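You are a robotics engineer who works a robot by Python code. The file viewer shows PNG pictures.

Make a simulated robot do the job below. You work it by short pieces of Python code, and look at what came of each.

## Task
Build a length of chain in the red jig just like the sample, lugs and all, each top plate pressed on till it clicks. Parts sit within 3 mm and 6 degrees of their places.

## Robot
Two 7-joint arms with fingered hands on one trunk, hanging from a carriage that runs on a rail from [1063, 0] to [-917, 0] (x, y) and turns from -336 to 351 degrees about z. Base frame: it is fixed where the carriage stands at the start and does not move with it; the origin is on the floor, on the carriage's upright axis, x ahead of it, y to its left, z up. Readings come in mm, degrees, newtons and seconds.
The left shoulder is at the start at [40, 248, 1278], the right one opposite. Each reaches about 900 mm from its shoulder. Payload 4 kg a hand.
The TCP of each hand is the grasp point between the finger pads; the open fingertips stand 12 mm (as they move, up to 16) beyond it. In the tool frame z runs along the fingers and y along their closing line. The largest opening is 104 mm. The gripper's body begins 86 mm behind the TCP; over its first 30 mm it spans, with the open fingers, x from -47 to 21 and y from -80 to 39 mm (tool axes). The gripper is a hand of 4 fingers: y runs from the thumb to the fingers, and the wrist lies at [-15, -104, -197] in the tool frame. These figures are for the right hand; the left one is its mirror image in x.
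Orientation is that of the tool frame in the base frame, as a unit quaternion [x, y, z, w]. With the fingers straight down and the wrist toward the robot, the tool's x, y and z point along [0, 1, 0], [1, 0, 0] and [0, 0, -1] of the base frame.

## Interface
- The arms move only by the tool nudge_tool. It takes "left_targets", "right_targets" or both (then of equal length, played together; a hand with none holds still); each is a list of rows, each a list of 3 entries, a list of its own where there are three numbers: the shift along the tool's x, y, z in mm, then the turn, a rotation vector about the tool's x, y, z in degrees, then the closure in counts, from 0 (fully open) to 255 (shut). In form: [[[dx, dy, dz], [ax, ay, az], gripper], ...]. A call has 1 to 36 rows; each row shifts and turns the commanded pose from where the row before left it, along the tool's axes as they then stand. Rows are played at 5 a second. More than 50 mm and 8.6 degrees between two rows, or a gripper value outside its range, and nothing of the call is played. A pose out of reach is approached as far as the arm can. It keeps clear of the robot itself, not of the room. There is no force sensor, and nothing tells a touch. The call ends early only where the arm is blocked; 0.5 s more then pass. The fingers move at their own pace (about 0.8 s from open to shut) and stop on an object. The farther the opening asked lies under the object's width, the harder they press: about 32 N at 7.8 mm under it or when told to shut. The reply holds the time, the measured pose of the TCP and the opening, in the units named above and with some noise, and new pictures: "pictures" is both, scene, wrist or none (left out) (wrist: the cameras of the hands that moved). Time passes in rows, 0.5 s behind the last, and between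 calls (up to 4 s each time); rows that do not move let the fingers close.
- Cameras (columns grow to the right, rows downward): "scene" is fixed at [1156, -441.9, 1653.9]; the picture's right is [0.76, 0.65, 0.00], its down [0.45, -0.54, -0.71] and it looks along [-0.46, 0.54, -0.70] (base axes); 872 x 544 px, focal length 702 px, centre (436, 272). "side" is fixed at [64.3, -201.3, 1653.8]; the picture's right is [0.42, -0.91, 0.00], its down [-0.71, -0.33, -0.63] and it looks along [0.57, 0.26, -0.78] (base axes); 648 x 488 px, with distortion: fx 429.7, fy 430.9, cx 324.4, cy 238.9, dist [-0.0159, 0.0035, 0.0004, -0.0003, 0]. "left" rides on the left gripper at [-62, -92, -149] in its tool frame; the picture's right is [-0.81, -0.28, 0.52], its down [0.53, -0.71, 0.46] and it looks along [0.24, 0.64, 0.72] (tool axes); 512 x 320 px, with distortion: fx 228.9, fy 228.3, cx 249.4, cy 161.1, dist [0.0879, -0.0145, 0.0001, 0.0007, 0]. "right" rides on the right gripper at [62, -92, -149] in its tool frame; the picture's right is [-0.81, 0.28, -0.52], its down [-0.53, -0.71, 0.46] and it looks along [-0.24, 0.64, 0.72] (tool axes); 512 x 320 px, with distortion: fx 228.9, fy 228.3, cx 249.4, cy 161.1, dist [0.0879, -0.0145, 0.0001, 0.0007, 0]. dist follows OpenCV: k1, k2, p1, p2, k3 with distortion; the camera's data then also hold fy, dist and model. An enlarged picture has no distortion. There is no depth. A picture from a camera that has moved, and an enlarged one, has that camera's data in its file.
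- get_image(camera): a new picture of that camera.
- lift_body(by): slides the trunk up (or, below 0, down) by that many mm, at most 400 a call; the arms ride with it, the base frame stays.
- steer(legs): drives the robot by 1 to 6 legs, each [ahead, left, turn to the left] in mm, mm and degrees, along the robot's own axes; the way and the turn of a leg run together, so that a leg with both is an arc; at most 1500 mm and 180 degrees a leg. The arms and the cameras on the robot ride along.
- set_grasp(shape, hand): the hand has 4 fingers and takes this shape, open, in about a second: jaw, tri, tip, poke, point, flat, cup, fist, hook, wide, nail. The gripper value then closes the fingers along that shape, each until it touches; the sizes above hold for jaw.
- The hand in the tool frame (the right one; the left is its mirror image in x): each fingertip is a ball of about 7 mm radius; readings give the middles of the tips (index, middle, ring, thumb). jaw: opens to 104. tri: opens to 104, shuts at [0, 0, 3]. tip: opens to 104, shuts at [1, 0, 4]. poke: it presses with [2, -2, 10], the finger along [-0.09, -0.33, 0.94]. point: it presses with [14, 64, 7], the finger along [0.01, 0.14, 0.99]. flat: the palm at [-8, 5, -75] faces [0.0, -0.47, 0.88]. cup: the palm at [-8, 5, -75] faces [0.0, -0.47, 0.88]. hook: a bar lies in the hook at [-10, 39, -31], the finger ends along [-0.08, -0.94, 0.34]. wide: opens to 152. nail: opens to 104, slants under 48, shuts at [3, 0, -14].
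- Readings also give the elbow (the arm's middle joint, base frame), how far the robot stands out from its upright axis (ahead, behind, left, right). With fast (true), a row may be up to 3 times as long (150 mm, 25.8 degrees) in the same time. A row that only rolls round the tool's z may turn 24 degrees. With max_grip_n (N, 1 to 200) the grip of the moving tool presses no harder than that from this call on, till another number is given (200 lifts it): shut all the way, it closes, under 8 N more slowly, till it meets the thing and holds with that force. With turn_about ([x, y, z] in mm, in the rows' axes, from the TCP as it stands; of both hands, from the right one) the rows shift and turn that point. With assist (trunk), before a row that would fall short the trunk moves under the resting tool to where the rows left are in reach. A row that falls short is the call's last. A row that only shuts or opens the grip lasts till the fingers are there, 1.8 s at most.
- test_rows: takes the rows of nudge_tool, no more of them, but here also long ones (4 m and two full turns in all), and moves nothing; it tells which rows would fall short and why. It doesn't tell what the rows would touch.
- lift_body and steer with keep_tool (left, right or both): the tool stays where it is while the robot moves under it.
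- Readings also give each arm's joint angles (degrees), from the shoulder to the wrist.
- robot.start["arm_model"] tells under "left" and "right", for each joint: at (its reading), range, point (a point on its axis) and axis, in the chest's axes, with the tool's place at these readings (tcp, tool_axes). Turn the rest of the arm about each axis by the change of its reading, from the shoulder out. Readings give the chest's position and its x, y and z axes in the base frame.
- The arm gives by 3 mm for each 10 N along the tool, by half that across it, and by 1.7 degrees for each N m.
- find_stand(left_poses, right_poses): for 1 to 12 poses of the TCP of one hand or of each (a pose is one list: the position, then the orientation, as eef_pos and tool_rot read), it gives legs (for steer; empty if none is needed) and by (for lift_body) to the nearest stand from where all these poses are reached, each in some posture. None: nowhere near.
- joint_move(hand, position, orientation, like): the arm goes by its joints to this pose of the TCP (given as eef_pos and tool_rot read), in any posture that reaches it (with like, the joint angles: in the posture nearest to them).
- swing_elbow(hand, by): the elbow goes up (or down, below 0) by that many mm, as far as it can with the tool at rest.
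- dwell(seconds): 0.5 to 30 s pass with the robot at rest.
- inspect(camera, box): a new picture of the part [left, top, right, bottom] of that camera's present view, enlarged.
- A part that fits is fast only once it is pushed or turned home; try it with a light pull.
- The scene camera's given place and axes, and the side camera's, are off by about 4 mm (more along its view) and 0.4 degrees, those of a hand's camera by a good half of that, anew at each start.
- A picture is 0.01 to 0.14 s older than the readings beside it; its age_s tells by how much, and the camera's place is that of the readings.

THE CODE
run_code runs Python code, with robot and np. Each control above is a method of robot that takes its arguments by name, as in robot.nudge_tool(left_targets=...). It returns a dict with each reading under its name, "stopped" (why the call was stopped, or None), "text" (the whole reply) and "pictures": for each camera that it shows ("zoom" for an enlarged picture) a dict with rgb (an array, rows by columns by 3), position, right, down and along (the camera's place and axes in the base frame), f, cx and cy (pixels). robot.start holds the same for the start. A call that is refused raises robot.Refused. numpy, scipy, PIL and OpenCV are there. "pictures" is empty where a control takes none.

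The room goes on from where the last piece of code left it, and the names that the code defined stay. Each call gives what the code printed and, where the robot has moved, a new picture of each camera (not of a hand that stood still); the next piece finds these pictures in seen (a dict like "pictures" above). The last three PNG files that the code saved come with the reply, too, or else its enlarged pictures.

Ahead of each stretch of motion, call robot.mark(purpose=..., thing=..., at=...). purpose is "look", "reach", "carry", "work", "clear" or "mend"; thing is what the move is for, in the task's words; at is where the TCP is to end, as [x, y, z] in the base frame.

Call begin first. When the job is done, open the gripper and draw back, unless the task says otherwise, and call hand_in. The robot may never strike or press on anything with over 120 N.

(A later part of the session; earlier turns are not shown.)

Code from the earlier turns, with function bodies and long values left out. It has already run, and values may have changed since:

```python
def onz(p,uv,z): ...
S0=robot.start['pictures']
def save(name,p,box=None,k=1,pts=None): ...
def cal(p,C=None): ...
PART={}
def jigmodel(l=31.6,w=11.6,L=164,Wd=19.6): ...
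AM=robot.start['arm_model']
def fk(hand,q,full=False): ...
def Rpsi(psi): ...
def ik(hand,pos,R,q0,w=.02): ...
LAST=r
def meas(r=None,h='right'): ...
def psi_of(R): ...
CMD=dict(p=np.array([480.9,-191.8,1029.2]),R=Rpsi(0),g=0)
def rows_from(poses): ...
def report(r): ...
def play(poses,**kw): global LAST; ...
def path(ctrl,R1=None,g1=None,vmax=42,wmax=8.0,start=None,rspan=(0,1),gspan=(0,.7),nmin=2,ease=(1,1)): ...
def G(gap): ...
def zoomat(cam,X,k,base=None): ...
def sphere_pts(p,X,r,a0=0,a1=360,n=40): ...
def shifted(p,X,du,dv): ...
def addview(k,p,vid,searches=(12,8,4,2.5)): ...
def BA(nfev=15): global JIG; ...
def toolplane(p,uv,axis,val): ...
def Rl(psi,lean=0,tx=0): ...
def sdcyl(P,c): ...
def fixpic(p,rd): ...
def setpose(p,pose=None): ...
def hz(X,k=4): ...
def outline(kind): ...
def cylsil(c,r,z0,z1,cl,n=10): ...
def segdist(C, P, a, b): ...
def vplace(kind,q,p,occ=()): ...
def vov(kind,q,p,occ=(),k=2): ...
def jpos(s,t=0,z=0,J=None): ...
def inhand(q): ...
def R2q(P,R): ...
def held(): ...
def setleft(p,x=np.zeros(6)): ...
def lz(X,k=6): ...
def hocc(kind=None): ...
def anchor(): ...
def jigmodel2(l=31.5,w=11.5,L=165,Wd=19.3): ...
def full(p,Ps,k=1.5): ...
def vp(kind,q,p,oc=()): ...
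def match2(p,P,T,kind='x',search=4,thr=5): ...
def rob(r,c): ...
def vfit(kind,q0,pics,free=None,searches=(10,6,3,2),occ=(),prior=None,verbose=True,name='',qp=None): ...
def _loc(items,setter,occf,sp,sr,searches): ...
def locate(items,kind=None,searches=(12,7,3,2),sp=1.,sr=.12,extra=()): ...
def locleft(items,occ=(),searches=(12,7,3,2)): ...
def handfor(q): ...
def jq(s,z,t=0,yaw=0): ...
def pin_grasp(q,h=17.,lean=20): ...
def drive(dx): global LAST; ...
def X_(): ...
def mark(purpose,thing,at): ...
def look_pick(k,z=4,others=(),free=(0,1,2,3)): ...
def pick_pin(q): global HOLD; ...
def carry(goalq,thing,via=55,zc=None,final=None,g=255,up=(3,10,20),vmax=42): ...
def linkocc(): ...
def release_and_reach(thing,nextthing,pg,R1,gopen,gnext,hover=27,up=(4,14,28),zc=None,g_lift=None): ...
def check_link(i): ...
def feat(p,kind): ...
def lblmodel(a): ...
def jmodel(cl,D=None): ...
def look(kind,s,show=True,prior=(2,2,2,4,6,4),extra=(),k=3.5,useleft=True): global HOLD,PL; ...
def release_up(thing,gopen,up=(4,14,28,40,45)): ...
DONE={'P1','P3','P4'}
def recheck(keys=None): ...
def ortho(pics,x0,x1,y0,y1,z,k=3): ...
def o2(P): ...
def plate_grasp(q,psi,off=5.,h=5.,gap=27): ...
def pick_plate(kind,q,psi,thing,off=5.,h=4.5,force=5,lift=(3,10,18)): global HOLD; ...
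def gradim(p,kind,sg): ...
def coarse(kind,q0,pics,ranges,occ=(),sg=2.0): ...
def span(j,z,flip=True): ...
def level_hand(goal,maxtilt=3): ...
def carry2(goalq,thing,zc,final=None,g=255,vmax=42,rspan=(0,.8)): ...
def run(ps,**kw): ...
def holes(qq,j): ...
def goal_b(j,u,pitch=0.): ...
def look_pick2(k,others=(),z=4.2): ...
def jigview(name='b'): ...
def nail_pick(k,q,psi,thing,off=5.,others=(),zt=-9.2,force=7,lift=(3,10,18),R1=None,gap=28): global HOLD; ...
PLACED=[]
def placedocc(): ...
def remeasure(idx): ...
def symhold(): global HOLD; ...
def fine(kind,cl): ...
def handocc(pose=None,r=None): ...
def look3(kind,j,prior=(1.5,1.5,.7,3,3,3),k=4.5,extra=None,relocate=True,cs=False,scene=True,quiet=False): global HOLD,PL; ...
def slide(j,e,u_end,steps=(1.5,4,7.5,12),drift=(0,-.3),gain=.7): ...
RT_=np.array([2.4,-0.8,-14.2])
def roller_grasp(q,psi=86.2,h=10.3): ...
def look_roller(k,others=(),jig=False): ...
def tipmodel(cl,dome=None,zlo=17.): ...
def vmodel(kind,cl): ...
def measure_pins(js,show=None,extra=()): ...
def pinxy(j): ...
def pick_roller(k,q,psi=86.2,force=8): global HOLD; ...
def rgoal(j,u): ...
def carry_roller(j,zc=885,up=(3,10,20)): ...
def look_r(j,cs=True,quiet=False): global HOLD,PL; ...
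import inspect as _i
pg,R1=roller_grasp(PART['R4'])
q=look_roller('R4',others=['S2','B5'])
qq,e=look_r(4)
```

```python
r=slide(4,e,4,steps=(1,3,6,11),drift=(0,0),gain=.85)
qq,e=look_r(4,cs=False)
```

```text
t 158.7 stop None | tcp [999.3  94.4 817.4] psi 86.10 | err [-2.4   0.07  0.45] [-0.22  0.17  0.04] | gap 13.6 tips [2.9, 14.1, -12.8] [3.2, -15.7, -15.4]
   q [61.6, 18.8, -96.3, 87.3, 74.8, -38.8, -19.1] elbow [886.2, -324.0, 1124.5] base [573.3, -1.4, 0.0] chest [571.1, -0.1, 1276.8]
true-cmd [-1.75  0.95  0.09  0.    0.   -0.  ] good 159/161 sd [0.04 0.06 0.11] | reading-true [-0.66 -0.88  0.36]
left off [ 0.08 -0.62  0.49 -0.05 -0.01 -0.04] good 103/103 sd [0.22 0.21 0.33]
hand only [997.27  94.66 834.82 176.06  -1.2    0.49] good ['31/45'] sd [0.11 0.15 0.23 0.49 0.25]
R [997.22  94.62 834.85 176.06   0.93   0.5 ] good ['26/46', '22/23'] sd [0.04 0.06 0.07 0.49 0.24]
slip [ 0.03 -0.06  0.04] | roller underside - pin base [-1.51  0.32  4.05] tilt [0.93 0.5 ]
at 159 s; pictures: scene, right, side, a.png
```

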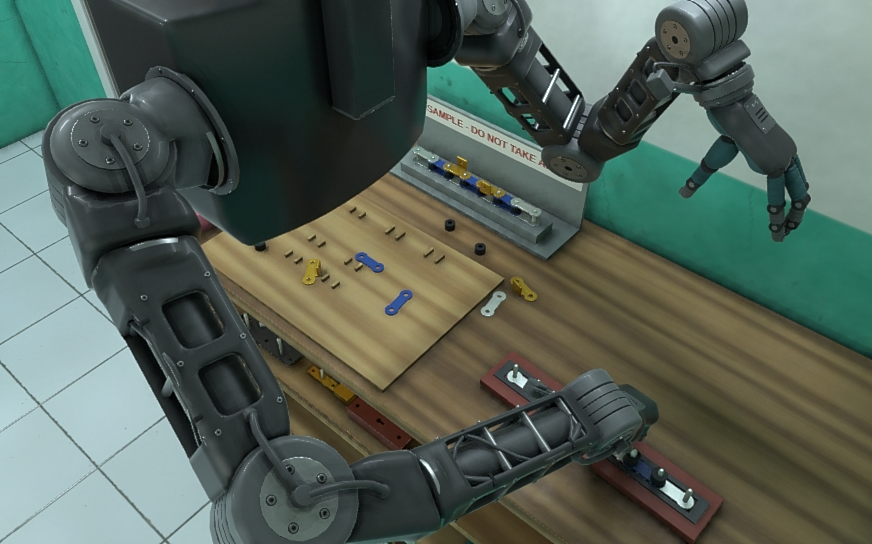

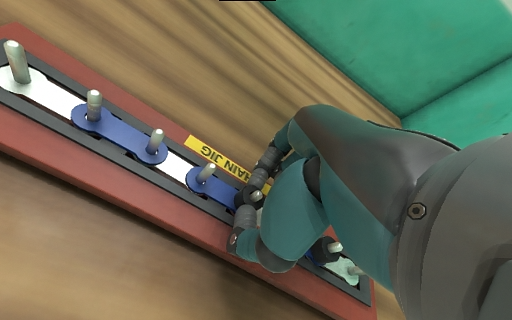

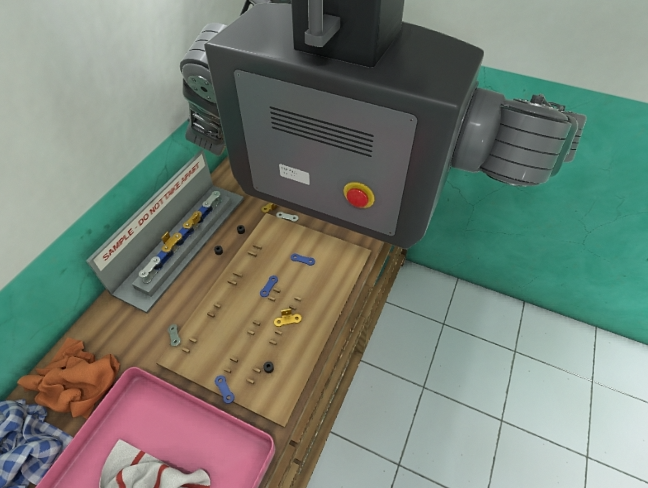

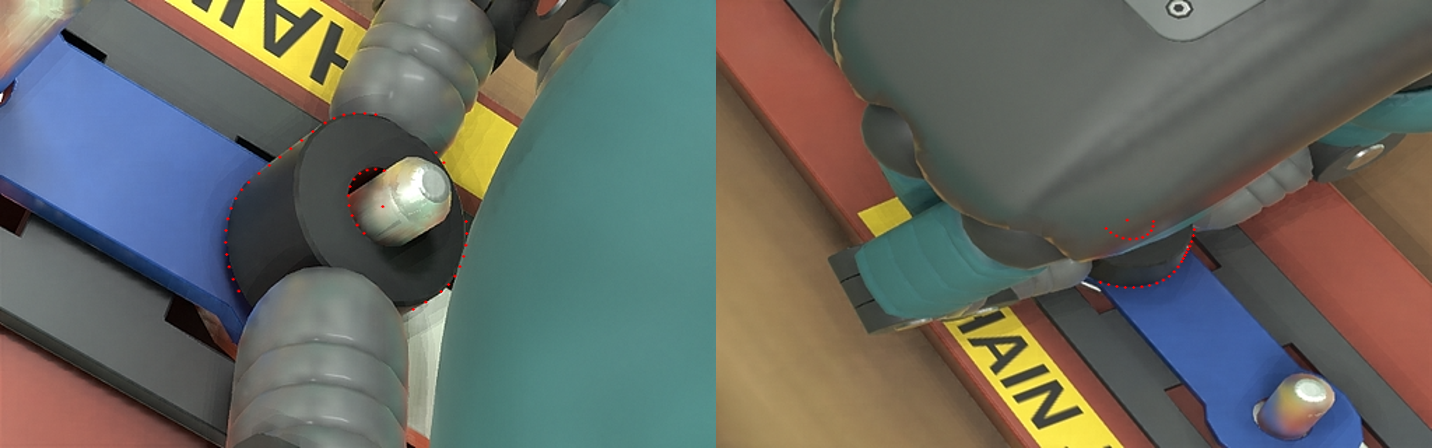

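```python
PLACED.append(('R',rgoal(4,3)))
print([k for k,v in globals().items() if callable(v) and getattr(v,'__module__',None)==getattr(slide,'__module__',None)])
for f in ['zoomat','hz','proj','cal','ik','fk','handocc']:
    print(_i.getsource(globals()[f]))
z=zoomat('scene',np.array([600,320,805.]),4,S0['scene'])
save('a',z['rgb']) if False else None
import cv2
from PIL import Image
Image.fromarray(z['rgb']).save('a.png');print(z['rgb'].shape)
```

```text
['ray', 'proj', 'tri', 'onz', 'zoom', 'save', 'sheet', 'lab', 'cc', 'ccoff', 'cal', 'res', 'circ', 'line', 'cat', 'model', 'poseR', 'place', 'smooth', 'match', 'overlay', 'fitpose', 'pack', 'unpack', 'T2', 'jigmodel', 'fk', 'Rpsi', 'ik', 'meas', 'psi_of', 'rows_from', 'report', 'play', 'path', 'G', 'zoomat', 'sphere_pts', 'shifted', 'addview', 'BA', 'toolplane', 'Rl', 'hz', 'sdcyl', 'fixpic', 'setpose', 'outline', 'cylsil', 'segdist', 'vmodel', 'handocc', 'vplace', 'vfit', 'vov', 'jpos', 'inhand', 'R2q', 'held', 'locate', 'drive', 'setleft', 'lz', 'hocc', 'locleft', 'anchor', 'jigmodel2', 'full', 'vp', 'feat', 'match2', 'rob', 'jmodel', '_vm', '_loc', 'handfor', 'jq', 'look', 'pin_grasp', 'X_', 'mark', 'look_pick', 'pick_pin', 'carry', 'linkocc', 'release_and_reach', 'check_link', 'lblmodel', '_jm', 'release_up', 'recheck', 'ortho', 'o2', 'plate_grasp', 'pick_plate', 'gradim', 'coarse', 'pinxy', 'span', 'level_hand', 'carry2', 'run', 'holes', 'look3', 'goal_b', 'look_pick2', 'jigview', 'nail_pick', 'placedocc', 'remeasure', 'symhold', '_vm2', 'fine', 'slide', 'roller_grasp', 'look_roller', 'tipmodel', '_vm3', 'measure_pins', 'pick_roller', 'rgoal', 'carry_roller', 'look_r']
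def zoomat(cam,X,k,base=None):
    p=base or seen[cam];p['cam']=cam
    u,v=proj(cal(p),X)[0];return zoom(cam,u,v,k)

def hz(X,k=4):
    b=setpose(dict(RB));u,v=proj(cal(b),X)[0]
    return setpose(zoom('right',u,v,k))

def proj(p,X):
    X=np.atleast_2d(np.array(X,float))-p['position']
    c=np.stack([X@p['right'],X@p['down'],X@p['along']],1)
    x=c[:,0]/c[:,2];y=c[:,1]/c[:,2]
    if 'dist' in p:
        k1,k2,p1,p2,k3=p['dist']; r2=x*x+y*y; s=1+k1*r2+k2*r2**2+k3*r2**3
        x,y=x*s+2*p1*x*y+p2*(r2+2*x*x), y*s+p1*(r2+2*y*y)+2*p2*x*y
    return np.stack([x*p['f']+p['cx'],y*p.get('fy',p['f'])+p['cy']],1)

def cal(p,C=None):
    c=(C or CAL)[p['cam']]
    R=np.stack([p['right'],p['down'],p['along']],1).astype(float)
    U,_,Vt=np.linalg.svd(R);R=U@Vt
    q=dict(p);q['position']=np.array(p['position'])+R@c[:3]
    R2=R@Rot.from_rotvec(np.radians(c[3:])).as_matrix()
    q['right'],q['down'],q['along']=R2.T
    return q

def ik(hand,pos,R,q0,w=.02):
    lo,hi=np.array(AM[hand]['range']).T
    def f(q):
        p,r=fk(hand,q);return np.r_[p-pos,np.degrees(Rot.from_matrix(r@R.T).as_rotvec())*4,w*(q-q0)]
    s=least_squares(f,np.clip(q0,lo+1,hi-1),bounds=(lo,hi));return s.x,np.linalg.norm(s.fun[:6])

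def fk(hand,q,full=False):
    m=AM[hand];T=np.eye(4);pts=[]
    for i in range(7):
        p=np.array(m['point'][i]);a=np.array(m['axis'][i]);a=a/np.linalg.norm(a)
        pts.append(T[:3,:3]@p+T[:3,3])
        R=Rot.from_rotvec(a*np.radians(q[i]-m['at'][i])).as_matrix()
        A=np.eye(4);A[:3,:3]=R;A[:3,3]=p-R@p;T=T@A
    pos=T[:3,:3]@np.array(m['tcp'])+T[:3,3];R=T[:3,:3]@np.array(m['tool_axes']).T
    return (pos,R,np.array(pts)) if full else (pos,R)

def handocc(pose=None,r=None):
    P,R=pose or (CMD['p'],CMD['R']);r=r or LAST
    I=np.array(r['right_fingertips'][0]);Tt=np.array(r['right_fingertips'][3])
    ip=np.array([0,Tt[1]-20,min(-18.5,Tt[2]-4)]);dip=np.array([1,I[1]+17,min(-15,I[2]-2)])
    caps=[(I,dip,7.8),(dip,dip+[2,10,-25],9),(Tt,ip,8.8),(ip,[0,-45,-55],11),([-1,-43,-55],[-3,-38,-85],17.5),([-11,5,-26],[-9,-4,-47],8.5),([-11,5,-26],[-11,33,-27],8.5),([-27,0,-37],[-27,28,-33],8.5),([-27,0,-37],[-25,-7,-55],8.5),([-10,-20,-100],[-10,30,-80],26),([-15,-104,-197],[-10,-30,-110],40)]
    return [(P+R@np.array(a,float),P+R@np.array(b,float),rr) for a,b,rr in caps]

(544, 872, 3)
at 159 s; pictures: a.png
```

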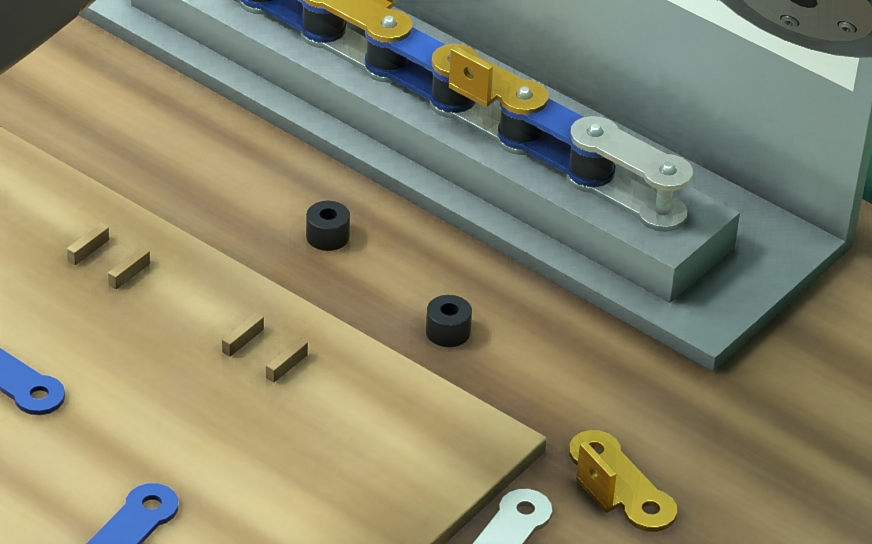

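```python
c=cal(z)
for nm,uv,zz in [('board corner',(545,437),808.6),('board edge',(2,127),808.6),('stand corner bottom',(716,369),799.6),('stand left bottom',(80,18),799.6),('stand back corner bottom',(848,250),799.6),('block corner bottom',(672,300),806),('rest a',(222,354),808.6),('rest b',(268,380),808.6),('rest b2',(308,357),808.6)]:
    try: print(nm,onz(c,*uv,zz))
    except Exception as ex: print(nm,onz(c,uv,zz))
print(RT_)
print(LAST['text'])
```

```text
board corner [702.54 264.08 808.6 ]
board edge [383.48 264.31 808.6 ]
stand corner bottom [729.91 353.73 799.6 ]
stand left bottom [344.8  359.14 799.6 ]
stand back corner bottom [731.95 458.15 799.6 ]
block corner bottom [693.34 372.   806.  ]
rest a [565.32 214.18 808.6 ]
rest b [591.07 214.76 808.6 ]
rest b2 [595.04 236.92 808.6 ]
[  2.4  -0.8 -14.2]
t: 158.7
left_eef_pos: [1004.3, 282.8, 1107.1]
left_tool_rot: [0.707, 0.708, 0.0, -0.001]
left_finger_gap: 103.4
left_shape: jaw
left_fingertips: [[-6.4, 58.5, 3.1], [10.5, 58.9, 3.6], [28.2, 60.8, 0.3], [0.4, -59.1, 1.7]]
left_joint angles: [17.9, 28.9, 2.6, 139.2, 31.3, -115.2, 22.1]
left_elbow: [727.9, 406.8, 1018.1]
right_eef_pos: [999.3, 94.4, 817.4]
right_tool_rot: [0.034, 0.999, -0.002, -0.002]
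right_finger_gap: 13.6
right_shape: nail
right_fingertips: [[2.9, 14.1, -12.8], [-7.4, -2.0, -59.4], [-25.6, -5.0, -65.3], [3.2, -15.7, -15.4]]
right_joint angles: [61.6, 18.8, -96.3, 87.3, 74.8, -38.8, -19.1]
right_elbow: [886.2, -324.0, 1124.5]
right joints allow a turn about the tool's z of: [140.0, -110.0]
trunk travel left (down, up): [-399.0, 364.0]
robot x, y, heading: [573.3, -1.4, 0.0]
stands out: [510.0, 94.0, 480.0, 392.0]
chest position: [571.1, -0.1, 1276.8]
chest axes: [[1.0, 0.0016, 0.0], [-0.0016, 1.0, 0.0], [0.0, 0.0, 1.0]]
at 159 s; pictures: none, as the robot has not moved
```

```python
def tryreach(pg,R1,shift=0,hover=14):
    p0=CMD['p'].copy();R0=CMD['R'];pg=pg+[shift,0,0];hov=pg+[0,0,hover];zc=885
    a=[(p0+[0,0,36],R0,100)]
    b=path([np.r_[p0[:2],zc],np.r_[p0[:2]*.75+hov[:2]*.25,zc],np.r_[hov[:2],zc],hov],R1,100,start=a[-1],rspan=(.1,.9),ease=(0,1))+[(pg,R1,100)]
    t=robot.test_rows(right_targets=rows_from(a+b))['text'];return t[:260].replace('\n',' ')
for k,psis,shs in (('R3',(20,30,150,160),(0,115)),('R2',(45,60,120,130,145),(115,))):
    for sh in shs:
        for psi in psis:
            pg,R1=roller_grasp(PART[k],psi)
            ch=np.array(LAST['chest position'])-[sh,0,0]
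            qj,er=ik('right',pg-ch,R1,np.array([45.9,17.7,-105.8,117.3,23.8,-53.1,26.5]))
            print(k,sh,psi,tryreach(pg,R1,sh),qj.round(0),round(er,1))
print(AM['right']['range'])
```

```text
R3 0 20 right hand would fall short: row 11, 12, 13 (row 11: the arm would meet the robot's body; short by 38.0 mm and 5.0 degrees; no clear posture reaches the last pose from here; it does with the tool turned by [28.0, 10.0, 0.0] degrees about the base axes; with as [   6.  -23. -107.   75.  -24.  -93.   85.] 0.0
R3 0 30 right hand would fall short: row 11, 12, 13 (row 11: the arm would meet the robot's body; short by 27.0 mm and 3.0 degrees; no clear posture reaches the last pose from here; it does with the tool turned by [26.0, 15.0, 0.0] degrees about the base axes; with as [  15.  -22. -111.   79.  -15.  -90.   82.] 0.0
R3 0 150 right hand would fall short: row 12, 13, 15 (row 12: the arm would meet the robot's body; short by 10.0 mm and 2.0 degrees; no clear posture reaches the last pose from here; it does with the tool turned by [14.0, 4.0, 0.0] degrees about the base axes; with ass [ 23. -23. -91.  69.  56. -73. -63.] 0.3
R3 0 160 right hand would fall short: row 12, 13, 14, 15 (row 12: the arm would meet the robot's body; short by 20.0 mm and 4.0 degrees; no clear posture reaches the last pose from here; it does with the tool turned by [27.0, 13.0, 0.0] degrees about the base axes; wit [ 23. -23. -90.  69.  57. -77. -73.] 13.1
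R3 115 20 right hand would fall short: row 10, 11, 13 (row 10: the arm would meet the robot's body; short by 28.0 mm and 6.0 degrees; no clear posture reaches the last pose from here; it does with the tool turned by [13.0, 27.0, 0.0] degrees about the base axes; with as [  24.  -22. -102.   76.   -9.  -88.   84.] 0.0
R3 115 30 right hand would fall short: row 10, 11 (row 10: the arm would meet the robot's body; short by 10.0 mm and 2.0 degrees; no clear posture reaches the last pose from here; it does with the tool turned by [4.0, 14.0, 0.0] degrees about the base axes; with assist  [  25.  -19. -102.   80.   -7.  -83.   76.] 0.0
R3 115 150 right hand would fall short: row 11, 13 (row 11: the arm would meet the robot's body; short by 17.0 mm and 2.0 degrees; the last pose is in reach with the trunk moved by -100.0 mm; with assist the robot looks for a place from which the rows are in reach) right [ 39. -23. -90.  59.  74. -69. -73.] 6.1
R3 115 160 right hand would fall short: row 11, 12, 13, 14 (row 11: the arm would meet the robot's body; short by 11.0 mm and 3.0 degrees; no clear posture reaches the last pose from here; it does with the tool turned by [14.0, 6.0, 0.0] degrees about the base axes; with [ 39. -23. -90.  60.  76. -73. -82.] 19.0
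R2 115 45 right hand would fall short: row 11, 12 (row 11: the arm would meet the robot's body; short by 29.0 mm and 3.0 degrees; no clear posture reaches the last pose from here; it does with the tool turned by [15.0, 0.0, 0.0] degrees about the base axes; with assist  [  21.  -20. -108.   82.   -8.  -78.   68.] 0.0
R2 115 60 right hand would fall short: row 11, 12 (row 11: the arm would meet the robot's body; short by 8.0 mm and 1.0 degrees; no clear posture reaches the last pose from here; it does with the tool turned by [7.0, 13.0, 0.0] degrees about the base axes; with assist t [  25.  -17. -107.   85.   -0.  -70.   55.] 0.0
R2 115 120 right hand would fall short: row 13, 14 (row 13: the arm would meet the robot's body; short by 7.0 mm and 0.0 degrees; the last pose is in reach with the trunk moved by -50.0 mm; with assist the robot looks for a place from which the rows are in reach) right f [  40.  -20. -105.   77.   56.  -49.  -20.] 0.0
R2 115 130 right hand would fall short: row 12, 13, 14 (row 12: the arm would meet the robot's body; short by 8.0 mm and 0.0 degrees; the last pose is in reach with the trunk moved by -100.0 mm; with assist the robot looks for a place from which the rows are in reach) ri [  38.  -21. -101.   72.   62.  -54.  -37.] 0.0
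R2 115 145 right hand would fall short: row 12, 13, 14 (row 12: the arm would meet the robot's body; short by 29.0 mm and 2.0 degrees; no clear posture reaches the last pose from here; it does with the tool turned by [15.0, 3.0, 0.0] degrees about the base axes; with ass [ 27. -23. -90.  67.  59. -69. -61.] 5.6
[[-66.0, 170.0], [-23.0, 147.0], [-147.0, 147.0], [2.0, 144.0], [-164.0, 164.0], [-115.0, 115.0], [-172.0, 172.0]]
at 159 s; pictures: scene, side
```

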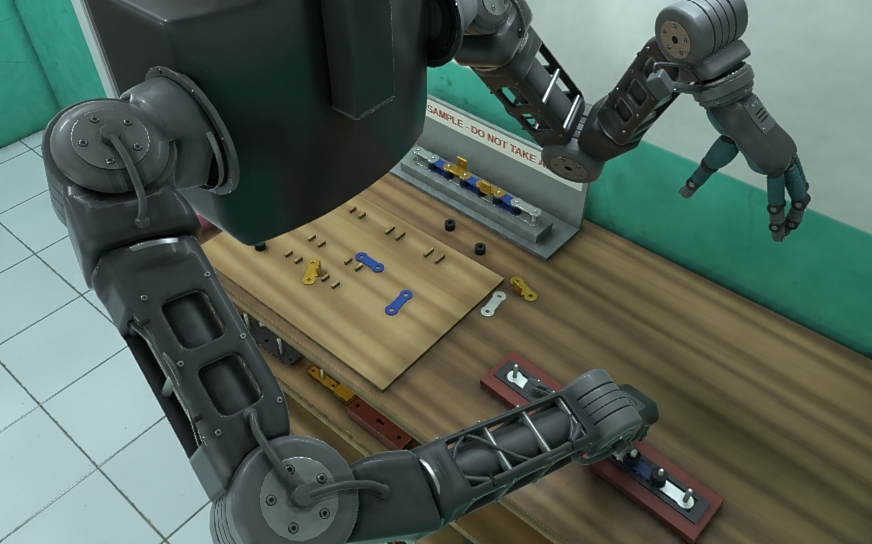

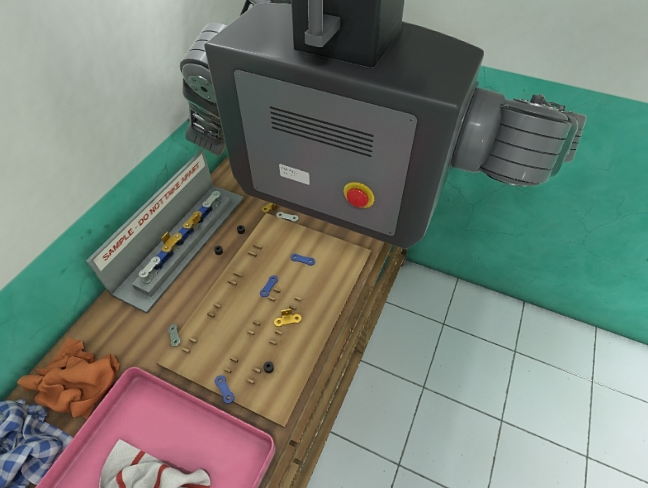

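```python
for k,psis,shs in (('R3',(20,30,150),(150,190,240)),('R2',(45,55,125),(150,190,240))):
    for sh in shs:
        for psi in psis:
            pg,R1=roller_grasp(PART[k],psi)
            print(k,sh,psi,tryreach(pg,R1,sh)[:130])
for dx in (520,540,560,580):
    pg=np.array([571+dx,97,816.]);print(dx,tryreach(pg,Rpsi(86.2),0,28)[:130], ik('right',pg-np.array(LAST['chest position']),Rpsi(86.2),np.array(LAST['right_joint angles']))[0].round(0))
```

```text
R3 150 20 right hand would fall short: row 10, 12, 13 (row 10: the arm would meet the robot's body; short by 21.0 mm and 5.0 degrees; no cle
R3 150 30 right hand would fall short: row 10 (row 10: the arm would meet the robot's body; short by 18.0 mm and 2.0 degrees; the last pose 
R3 150 150 right hand would fall short: row 11, 12, 13 (row 11: joint 2 at its end (1 is at the shoulder); short by 12.0 mm and 1.0 degrees; 
R3 190 20 right hand would fall short: row 11, 12, 13 (row 11: the arm would meet the robot's body; short by 12.0 mm and 1.0 degrees; no cle
R3 190 30 right hand would fall short: row 12 (row 12: the arm would meet the robot's body; short by 6.0 mm and 0.0 degrees; the last pose i
R3 190 150 right hand would fall short: row 10, 11, 12 (row 10: the arm would meet the robot's body; short by 19.0 mm and 2.0 degrees; no cle
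R3 240 20 right hand would fall short: row 11 (row 11: the arm would meet the robot's body; short by 11.0 mm and 1.0 degrees; the last pose 
R3 240 30 every row is in reach right fingertips at the last pose, as now bent (base frame): [[879.0, 303.0, 808.0], [870.0, 286.0, 854.0], 
R3 240 150 right hand would fall short: row 9, 10, 11, 12 (row 9: joint 2 at its end (1 is at the shoulder); short by 8.0 mm and 2.0 degrees;
R2 150 45 right hand would fall short: row 10, 11, 12, 13 (row 10: the arm would meet the robot's body; short by 19.0 mm and 2.0 degrees; no
R2 150 55 right hand would fall short: row 11 (row 11: the arm would meet the robot's body; short by 25.0 mm and 1.0 degrees; no clear postu
R2 150 125 right hand would fall short: row 13 (row 13: the arm would meet the robot's body; short by 7.0 mm and 0.0 degrees; the last pose i
R2 190 45 right hand would fall short: row 11 (row 11: the arm would meet the robot's body; short by 26.0 mm and 1.0 degrees; no clear postu
R2 190 55 right hand would fall short: row 11, 12 (row 11: the arm would meet the robot's body; short by 5.0 mm and 0.0 degrees; the last po
R2 190 125 every row is in reach right fingertips at the last pose, as now bent (base frame): [[726.0, 322.0, 808.0], [744.0, 315.0, 854.0], 
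R2 240 45 right hand would fall short: row 12 (row 12: the arm would meet the robot's body; short by 5.0 mm and 0.0 degrees; the last pose i
R2 240 55 every row is in reach right fingertips at the last pose, as now bent (base frame): [[793.0, 323.0, 808.0], [793.0, 303.0, 854.0], 
R2 240 125 every row is in reach right fingertips at the last pose, as now bent (base frame): [[776.0, 322.0, 808.0], [794.0, 315.0, 854.0], 
520 every row is in reach right fingertips at the last pose, as now bent (base frame): [[1089.0, 111.0, 829.0], [1099.0, 94.0, 875.0], [ 60.  10. -88.  65.  89. -44. -42.]
540 every row is in reach right fingertips at the last pose, as now bent (base frame): [[1109.0, 111.0, 829.0], [1119.0, 94.0, 875.0], [ 60.   7. -85.  58.  91. -46. -47.]
560 every row is in reach right fingertips at the last pose, as now bent (base frame): [[1129.0, 111.0, 829.0], [1139.0, 94.0, 875.0], [ 60.   4. -83.  51.  93. -48. -53.]
580 every row is in reach right fingertips at the last pose, as now bent (base frame): [[1149.0, 111.0, 829.0], [1159.0, 94.0, 875.0], [ 60.  -0. -80.  42.  95. -50. -59.]
at 159 s; pictures: scene, side
```

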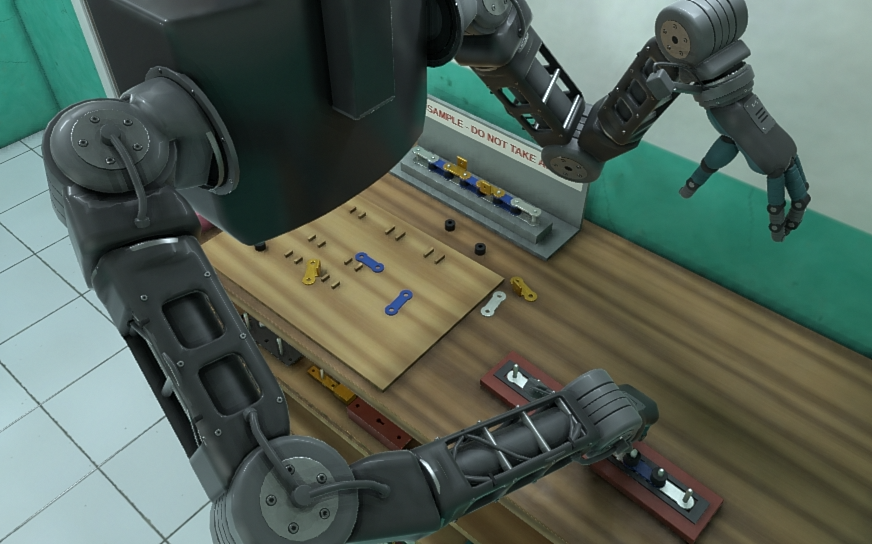

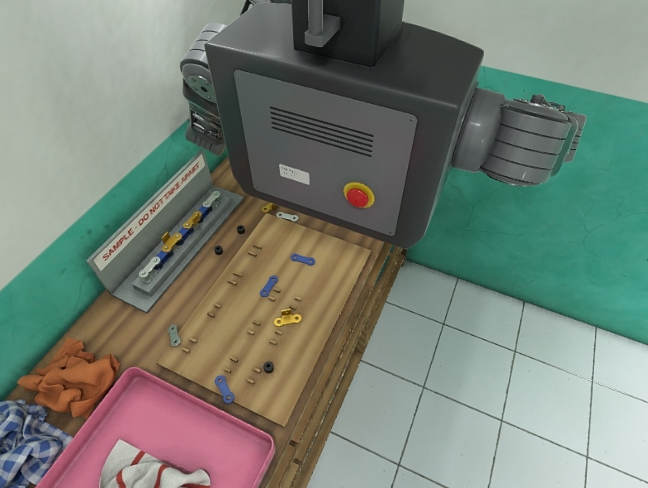

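```python
def reach(thing,pg,R1,gnext,hover=14,zc=None,lead=.75,test=False):
    p0=CMD['p'].copy();hov=pg+[0,0,hover];zc=zc or max(p0[2]+12,hov[2]+45)
    b=path([np.r_[p0[:2]*lead+hov[:2]*(1-lead),zc],np.r_[hov[:2],zc],hov],R1,gnext,rspan=(.03,.88),gspan=(.1,.8))
    if test: return robot.test_rows(right_targets=rows_from(b+[(pg,R1,gnext)]))['text'][:300]
    mark('reach',thing,pg);r=run(b);CMD['p']=(CMD['p']+meas()[0])/2;return r
r=release_up('roller',G(31),up=(4,13,27,39,45))
pg,R1=roller_grasp(PART['R3'],30,h=11)
mark('reach','roller',pg)
r=drive(-252)
recheck(['R3','R2','R1'])
print(reach('roller',pg,R1,G(31),test=True))
```

```text
t 160.9 stop None | tcp [1000.5   96.   861.3] psi 86.10 | err [ 0.54  0.72 -0.74] [-0.22  0.05  0.05] | gap 31.6 tips [2.5, 23.3, -14.7] [1.9, -24.1, -14.5]
   q [65.7, 20.5, -95.2, 92.6, 75.5, -42.0, -15.2] elbow [895.9, -331.0, 1145.3] base [573.3, -1.4, 0.0] chest [571.3, -1.5, 1276.0]
t 162.6 stop None | tcp [741.2  94.3 860.3] psi 85.99 | err [-0.04 -0.49 -0.87] [-0.22  0.05 -0.07] | gap 31.6 tips [2.5, 23.3, -14.7] [1.9, -24.1, -14.5]
   q [65.7, 20.5, -95.2, 92.6, 75.4, -42.0, -15.2] elbow [639.4, -333.3, 1144.6] base [315.1, 1.7, -0.2] chest [312.8, -0.2, 1276.0]
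R3 [-0.15  0.22  0.    0.  ] 0.83 | R2 [-0.22  0.27  0.    0.  ] 0.94 | R1 [-0.28  0.25  0.    0.  ] 0.88 | 
every row is in reach
right fingertips at the last pose, as now bent (base frame): [[651.0, 307.0, 809.0], [632.0, 285.0, 842.0], [638.0, 269.0, 851.0], [610.0, 284.0, 810.0]]
at 163 s; pictures: scene, right, left, side, 669_zoom.png, 670_zoom.png, 671_zoom.png
```

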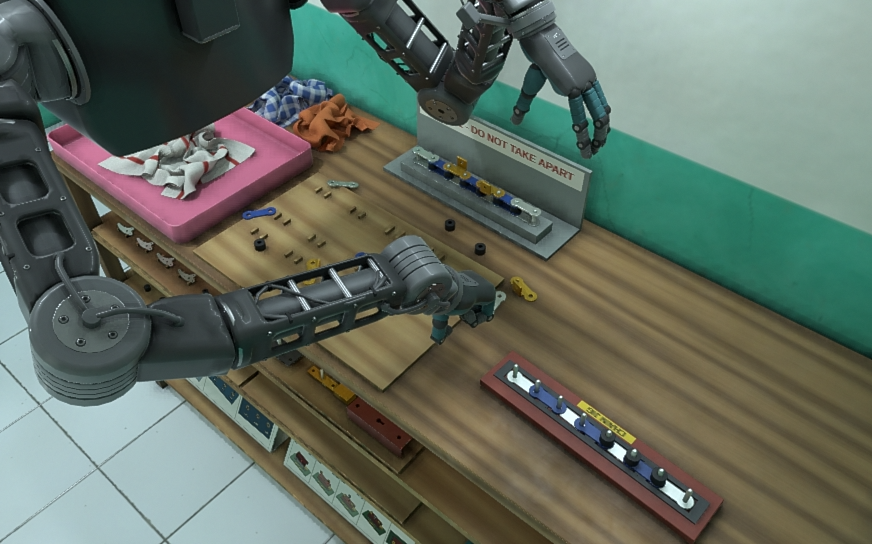

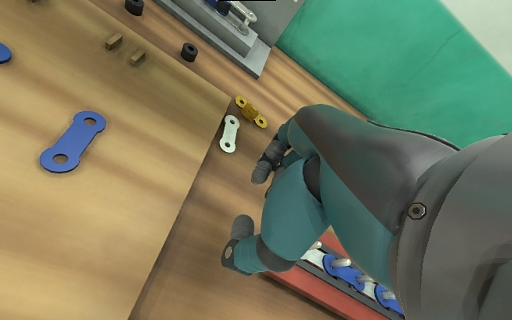

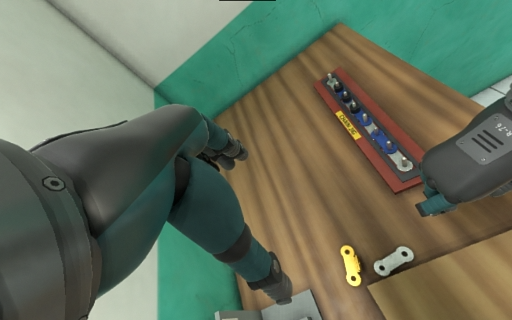

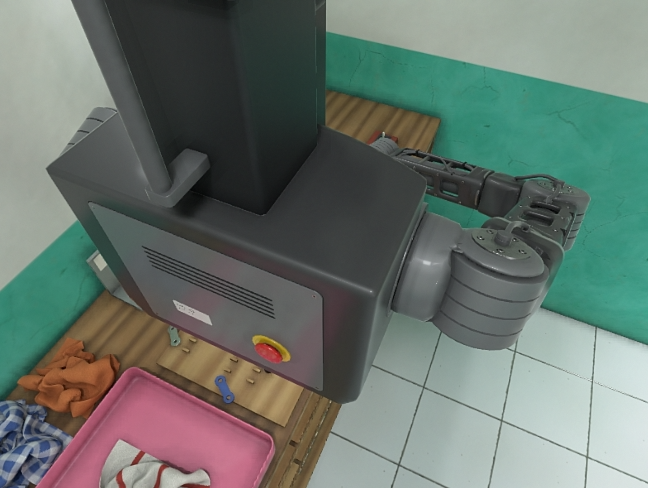

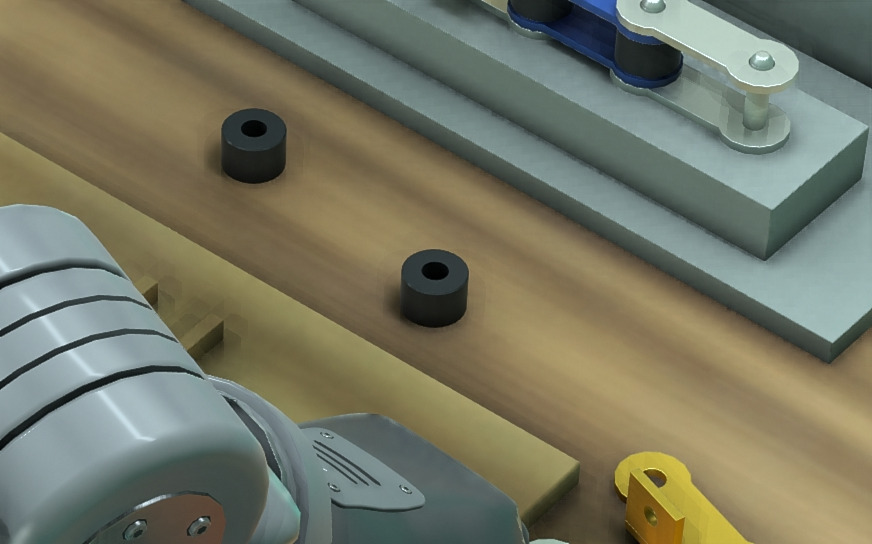

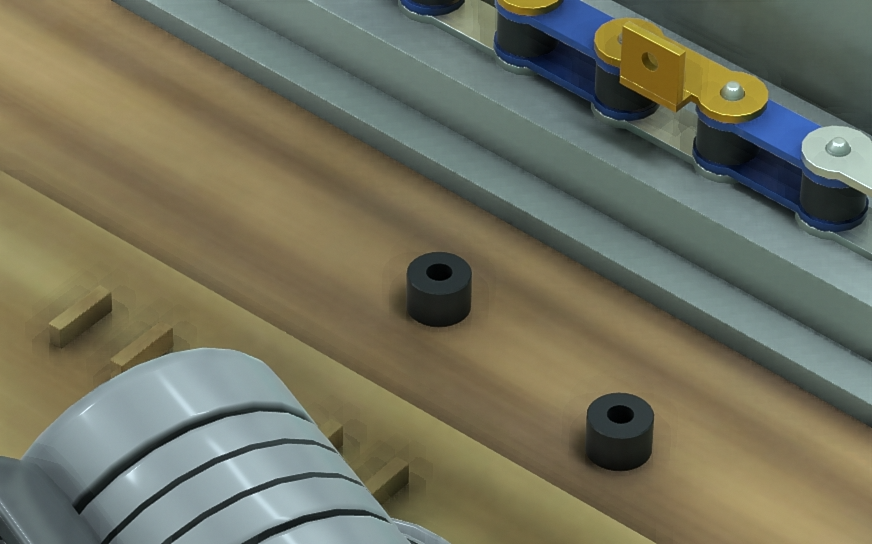

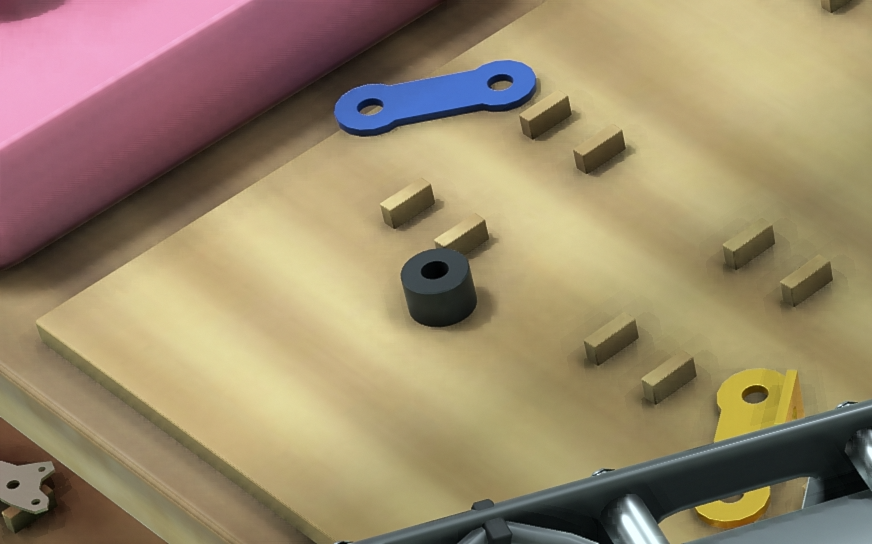

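```python
for psi in (24,27,30):
    pg,R1=roller_grasp(PART['R3'],psi,h=11);t=reach('roller',pg,R1,G(31),test=True);print(psi,t[:60])
    if 'every row' in t: break
PSI=psi
r=reach('roller',pg,R1,G(31))
q=look_roller('R3',others=['R2'])
```

```text
24 every row is in reach
right fingertips at the last pose, as 
t 165.6 stop None | tcp [629.5 293.9 810.3] psi 23.67 | err [ 1.29 -0.4  -0.08] [-0.23  0.28 -0.33] | gap 31.6 tips [2.5, 23.3, -14.7] [1.9, -24.1, -14.5]
   q [46.8, -20.5, -101.2, 70.5, 13.4, -74.7, 81.4] elbow [564.9, -105.7, 1070.1] base [315.1, 1.8, -0.2] chest [313.9, -0.2, 1277.1]
true-cmd [ 1.07  0.32  2.05 -0.   -0.   -0.08] good 62/105 sd [0.03 0.03 0.06] | reading-true [-0.43 -0.52 -2.09]
R3 [626.51 296.24 813.58  -0.  ] good ['55/69'] sd [0.11 0.03 0.15]
moved [ 0.    0.08 -0.    0.  ]
at 166 s; pictures: scene, right, side, a.png
```

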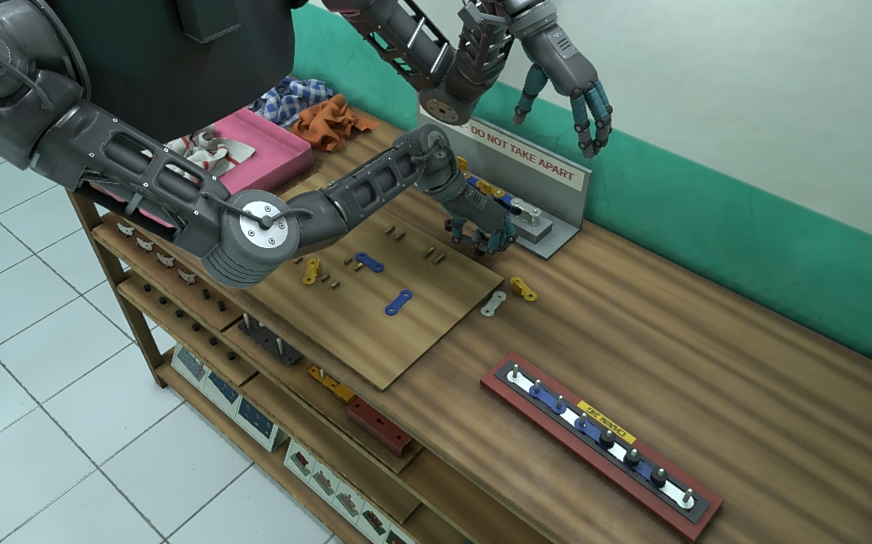

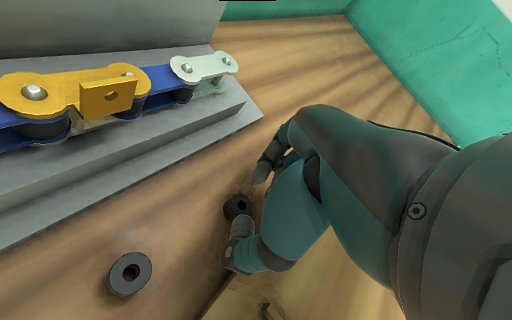

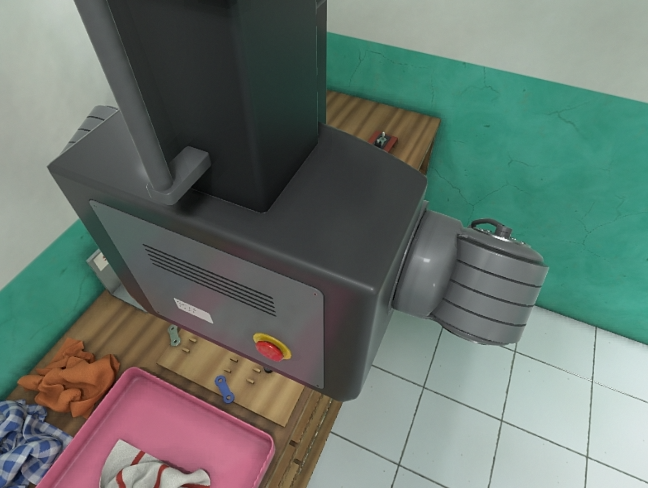

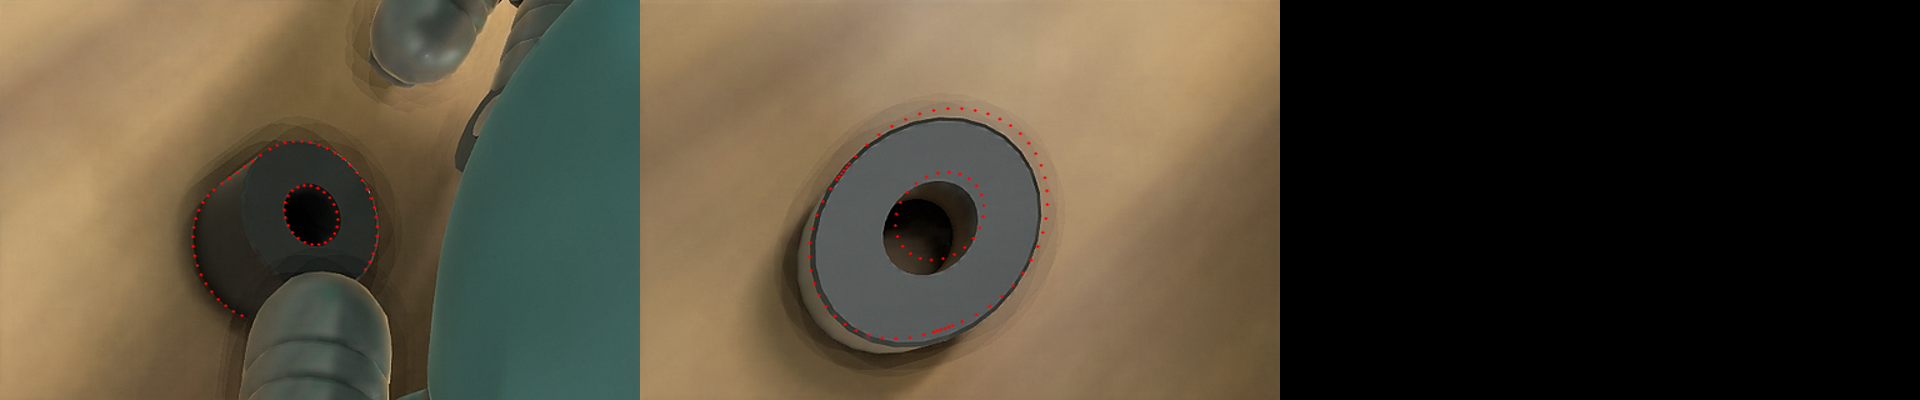

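```python
measure_pins([0,1,2,3])
qq,p=pick_roller('R3',q,psi=PSI)
ps=carry_roller(1)
print(robot.test_rows(right_targets=rows_from(ps+[(ps[-1][0]-[0,0,27],ps[-1][1],255)]))['text'][:300])
r=run(ps)
CMD['p']=(CMD['p']+meas()[0])/2
qq,e=look_r(1)
```

```text
0 [ 0.02 -0.01] 1 [ 0.   -0.02] 2 [-0.01  0.01] 3 [ 0.   -0.01] | in jig: [[0.28, -0.46], [0.23, 0.07], [-0.36, 0.44], [-0.39, -0.52]]
t 166.5 stop None | tcp [629.  293.5 798. ] psi 23.67 | err [ 0.78 -0.88  2.32] [-0.25  0.03 -0.33] | gap 31.6 tips [2.5, 23.3, -14.7] [1.9, -24.1, -14.5]
   q [48.8, -21.3, -104.7, 69.1, 15.9, -72.8, 84.3] elbow [569.4, -104.1, 1077.3] base [315.1, 1.7, -0.2] chest [313.2, -0.8, 1277.3]
R [622.65 297.09 813.02 114.    -2.15   1.39] good ['48/61'] sd [0.16 0.04 0.21 0.33 0.24]
hold [  4.74  -3.99 -17.34]
every row is in reach
right fingertips at the last pose, as now bent (base frame): [[885.0, 127.0, 836.0], [893.0, 99.0, 869.0], [910.0, 95.0, 878.0], [882.0, 80.0, 837.0]]
t 170.2 stop None | tcp [885.  101.7 849.2] psi 85.87 | err [ 1.08 -3.49  4.44] [-0.35 -0.1  -0.36] | gap 0.1 tips [3.8, 2.7, -14.1] [2.1, -6.5, -14.3]
   q [60.9, 3.3, -77.7, 51.7, 88.4, -52.8, -49.7] elbow [642.7, -239.2, 1121.1] base [315.1, 1.7, -0.2] chest [313.3, -0.9, 1277.2]
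true-cmd [ 0.43 -0.15  1.8   0.02  0.1  -0.24] good 154/157 sd [0.03 0.08 0.17] | reading-true [ 0.11 -1.59  0.42]
left off [-0.32 -0.77 -0.18 -0.03  0.04  0.01] good 165/165 sd [0.32 0.22 0.33]
hand only [881.92 100.21 866.16 175.99  -4.57   4.93] good ['6/10'] sd [0.19 0.35 0.27 1.64 1.16]
R [881.68 100.32 866.15 175.99  -3.96   6.47] good ['6/9', '6/8'] sd [0.15 0.29 0.2  1.62 1.07]
slip [-1.71  0.8  -0.04] | roller underside - pin base [ 4.4  -0.06 35.48] tilt [-3.96  6.47]
at 170 s; pictures: scene, right, side, a.png
```

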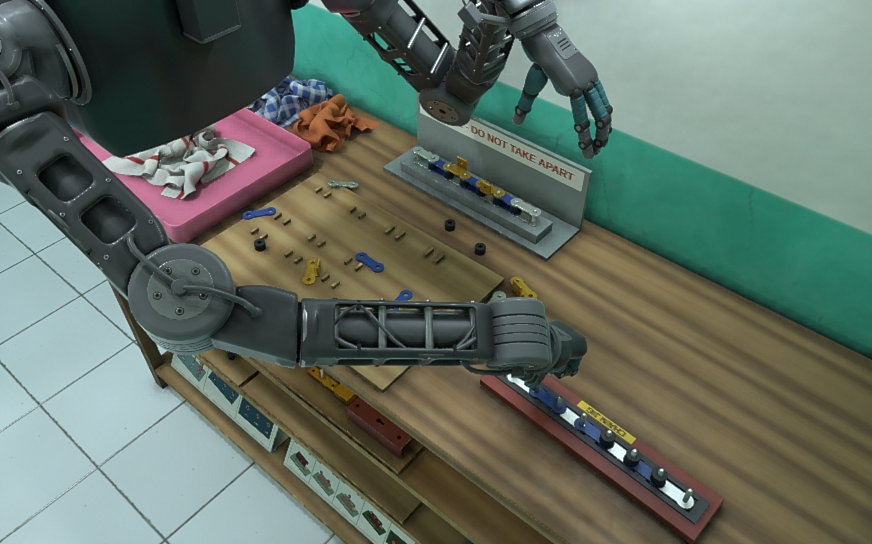

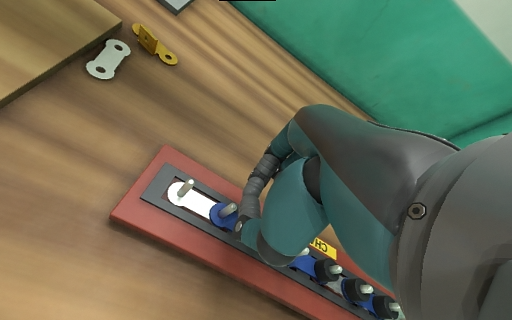

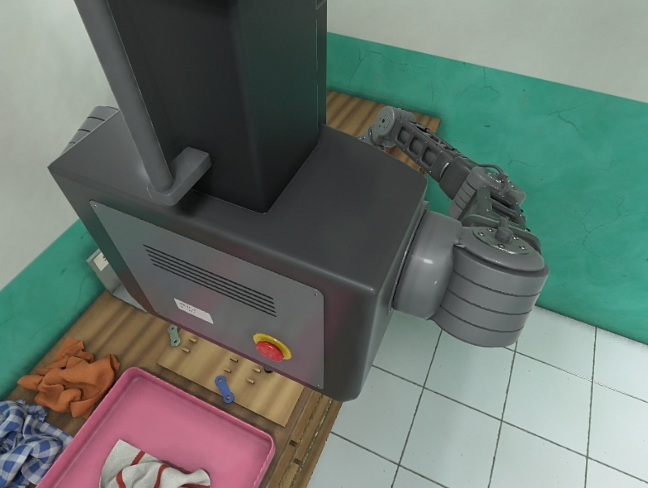

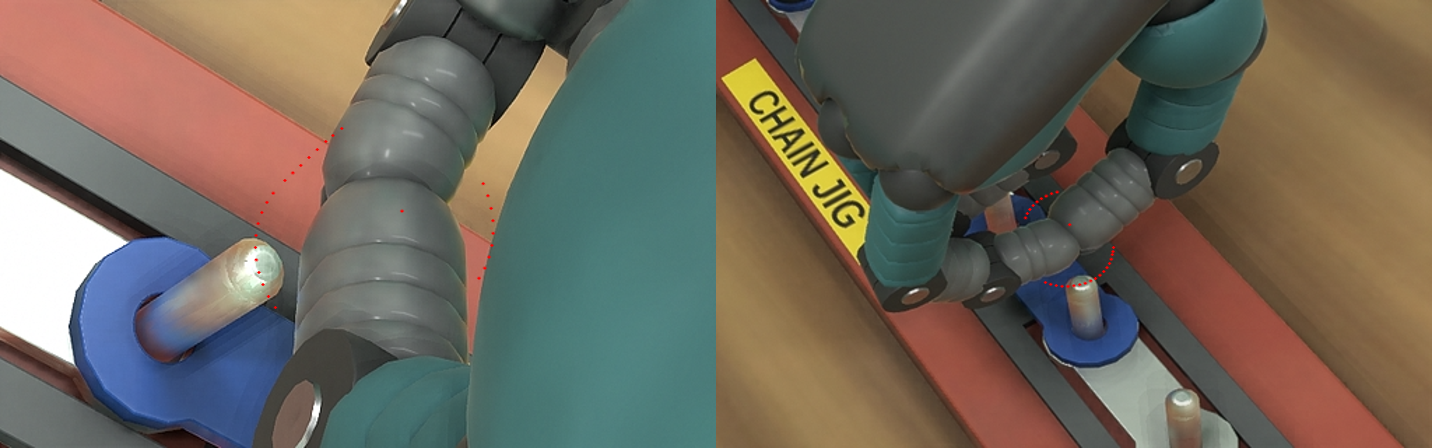

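```python
DONE.discard('R3')
recheck(['R3','R2','Y2','S2'])
print(LAST['text'][:400]);print(CMD['p'],meas()[0])
print([k for k in LAST])
```

```text
R3 [-0.16  0.23  0.    0.  ] 0.86 | R2 [-0.22  0.27  0.    0.  ] 0.94 | Y2 [-0.04  0.14  0.   -0.02] 0.85 | S2 [-0.22  0.13  0.   -0.22] 0.47 | 
t: 170.2
left_eef_pos: [748.2, 281.8, 1107.7]
left_tool_rot: [0.708, 0.706, 0.0, 0.001]
left_finger_gap: 103.4
left_shape: jaw
left_fingertips: [[-6.4, 58.5, 3.1], [10.5, 58.9, 3.6], [28.2, 60.8, 0.3], [0.4, -59.1, 1.7]]
left_joint angles: [18.0, 28.9, 2.6, 139.2, 31.4, -115.3, 22.1]
left_elbow: [472.3, 407.4, 1017.3]
right_eef_pos: [885.0, 101.7, 849.2]
right_tool_rot: [0.036, 0.999, -0.003, 0.00
[884.89 103.29 848.78] [885.  101.7 849.2]
['stopped', 'text', 't', 'left_eef_pos', 'left_tool_rot', 'left_finger_gap', 'left_shape', 'left_fingertips', 'left_joint angles', 'left_elbow', 'right_eef_pos', 'right_tool_rot', 'right_finger_gap', 'right_shape', 'right_fingertips', 'right_joint angles', 'right_elbow', "right joints allow a turn about the tool's z of", 'trunk travel left (down, up)', 'robot x, y, heading', 'stands out', 'chest position', 'chest axes', 'pictures']
at 170 s; pictures: 697_zoom.png, 698_zoom.png, 699_zoom.png
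```

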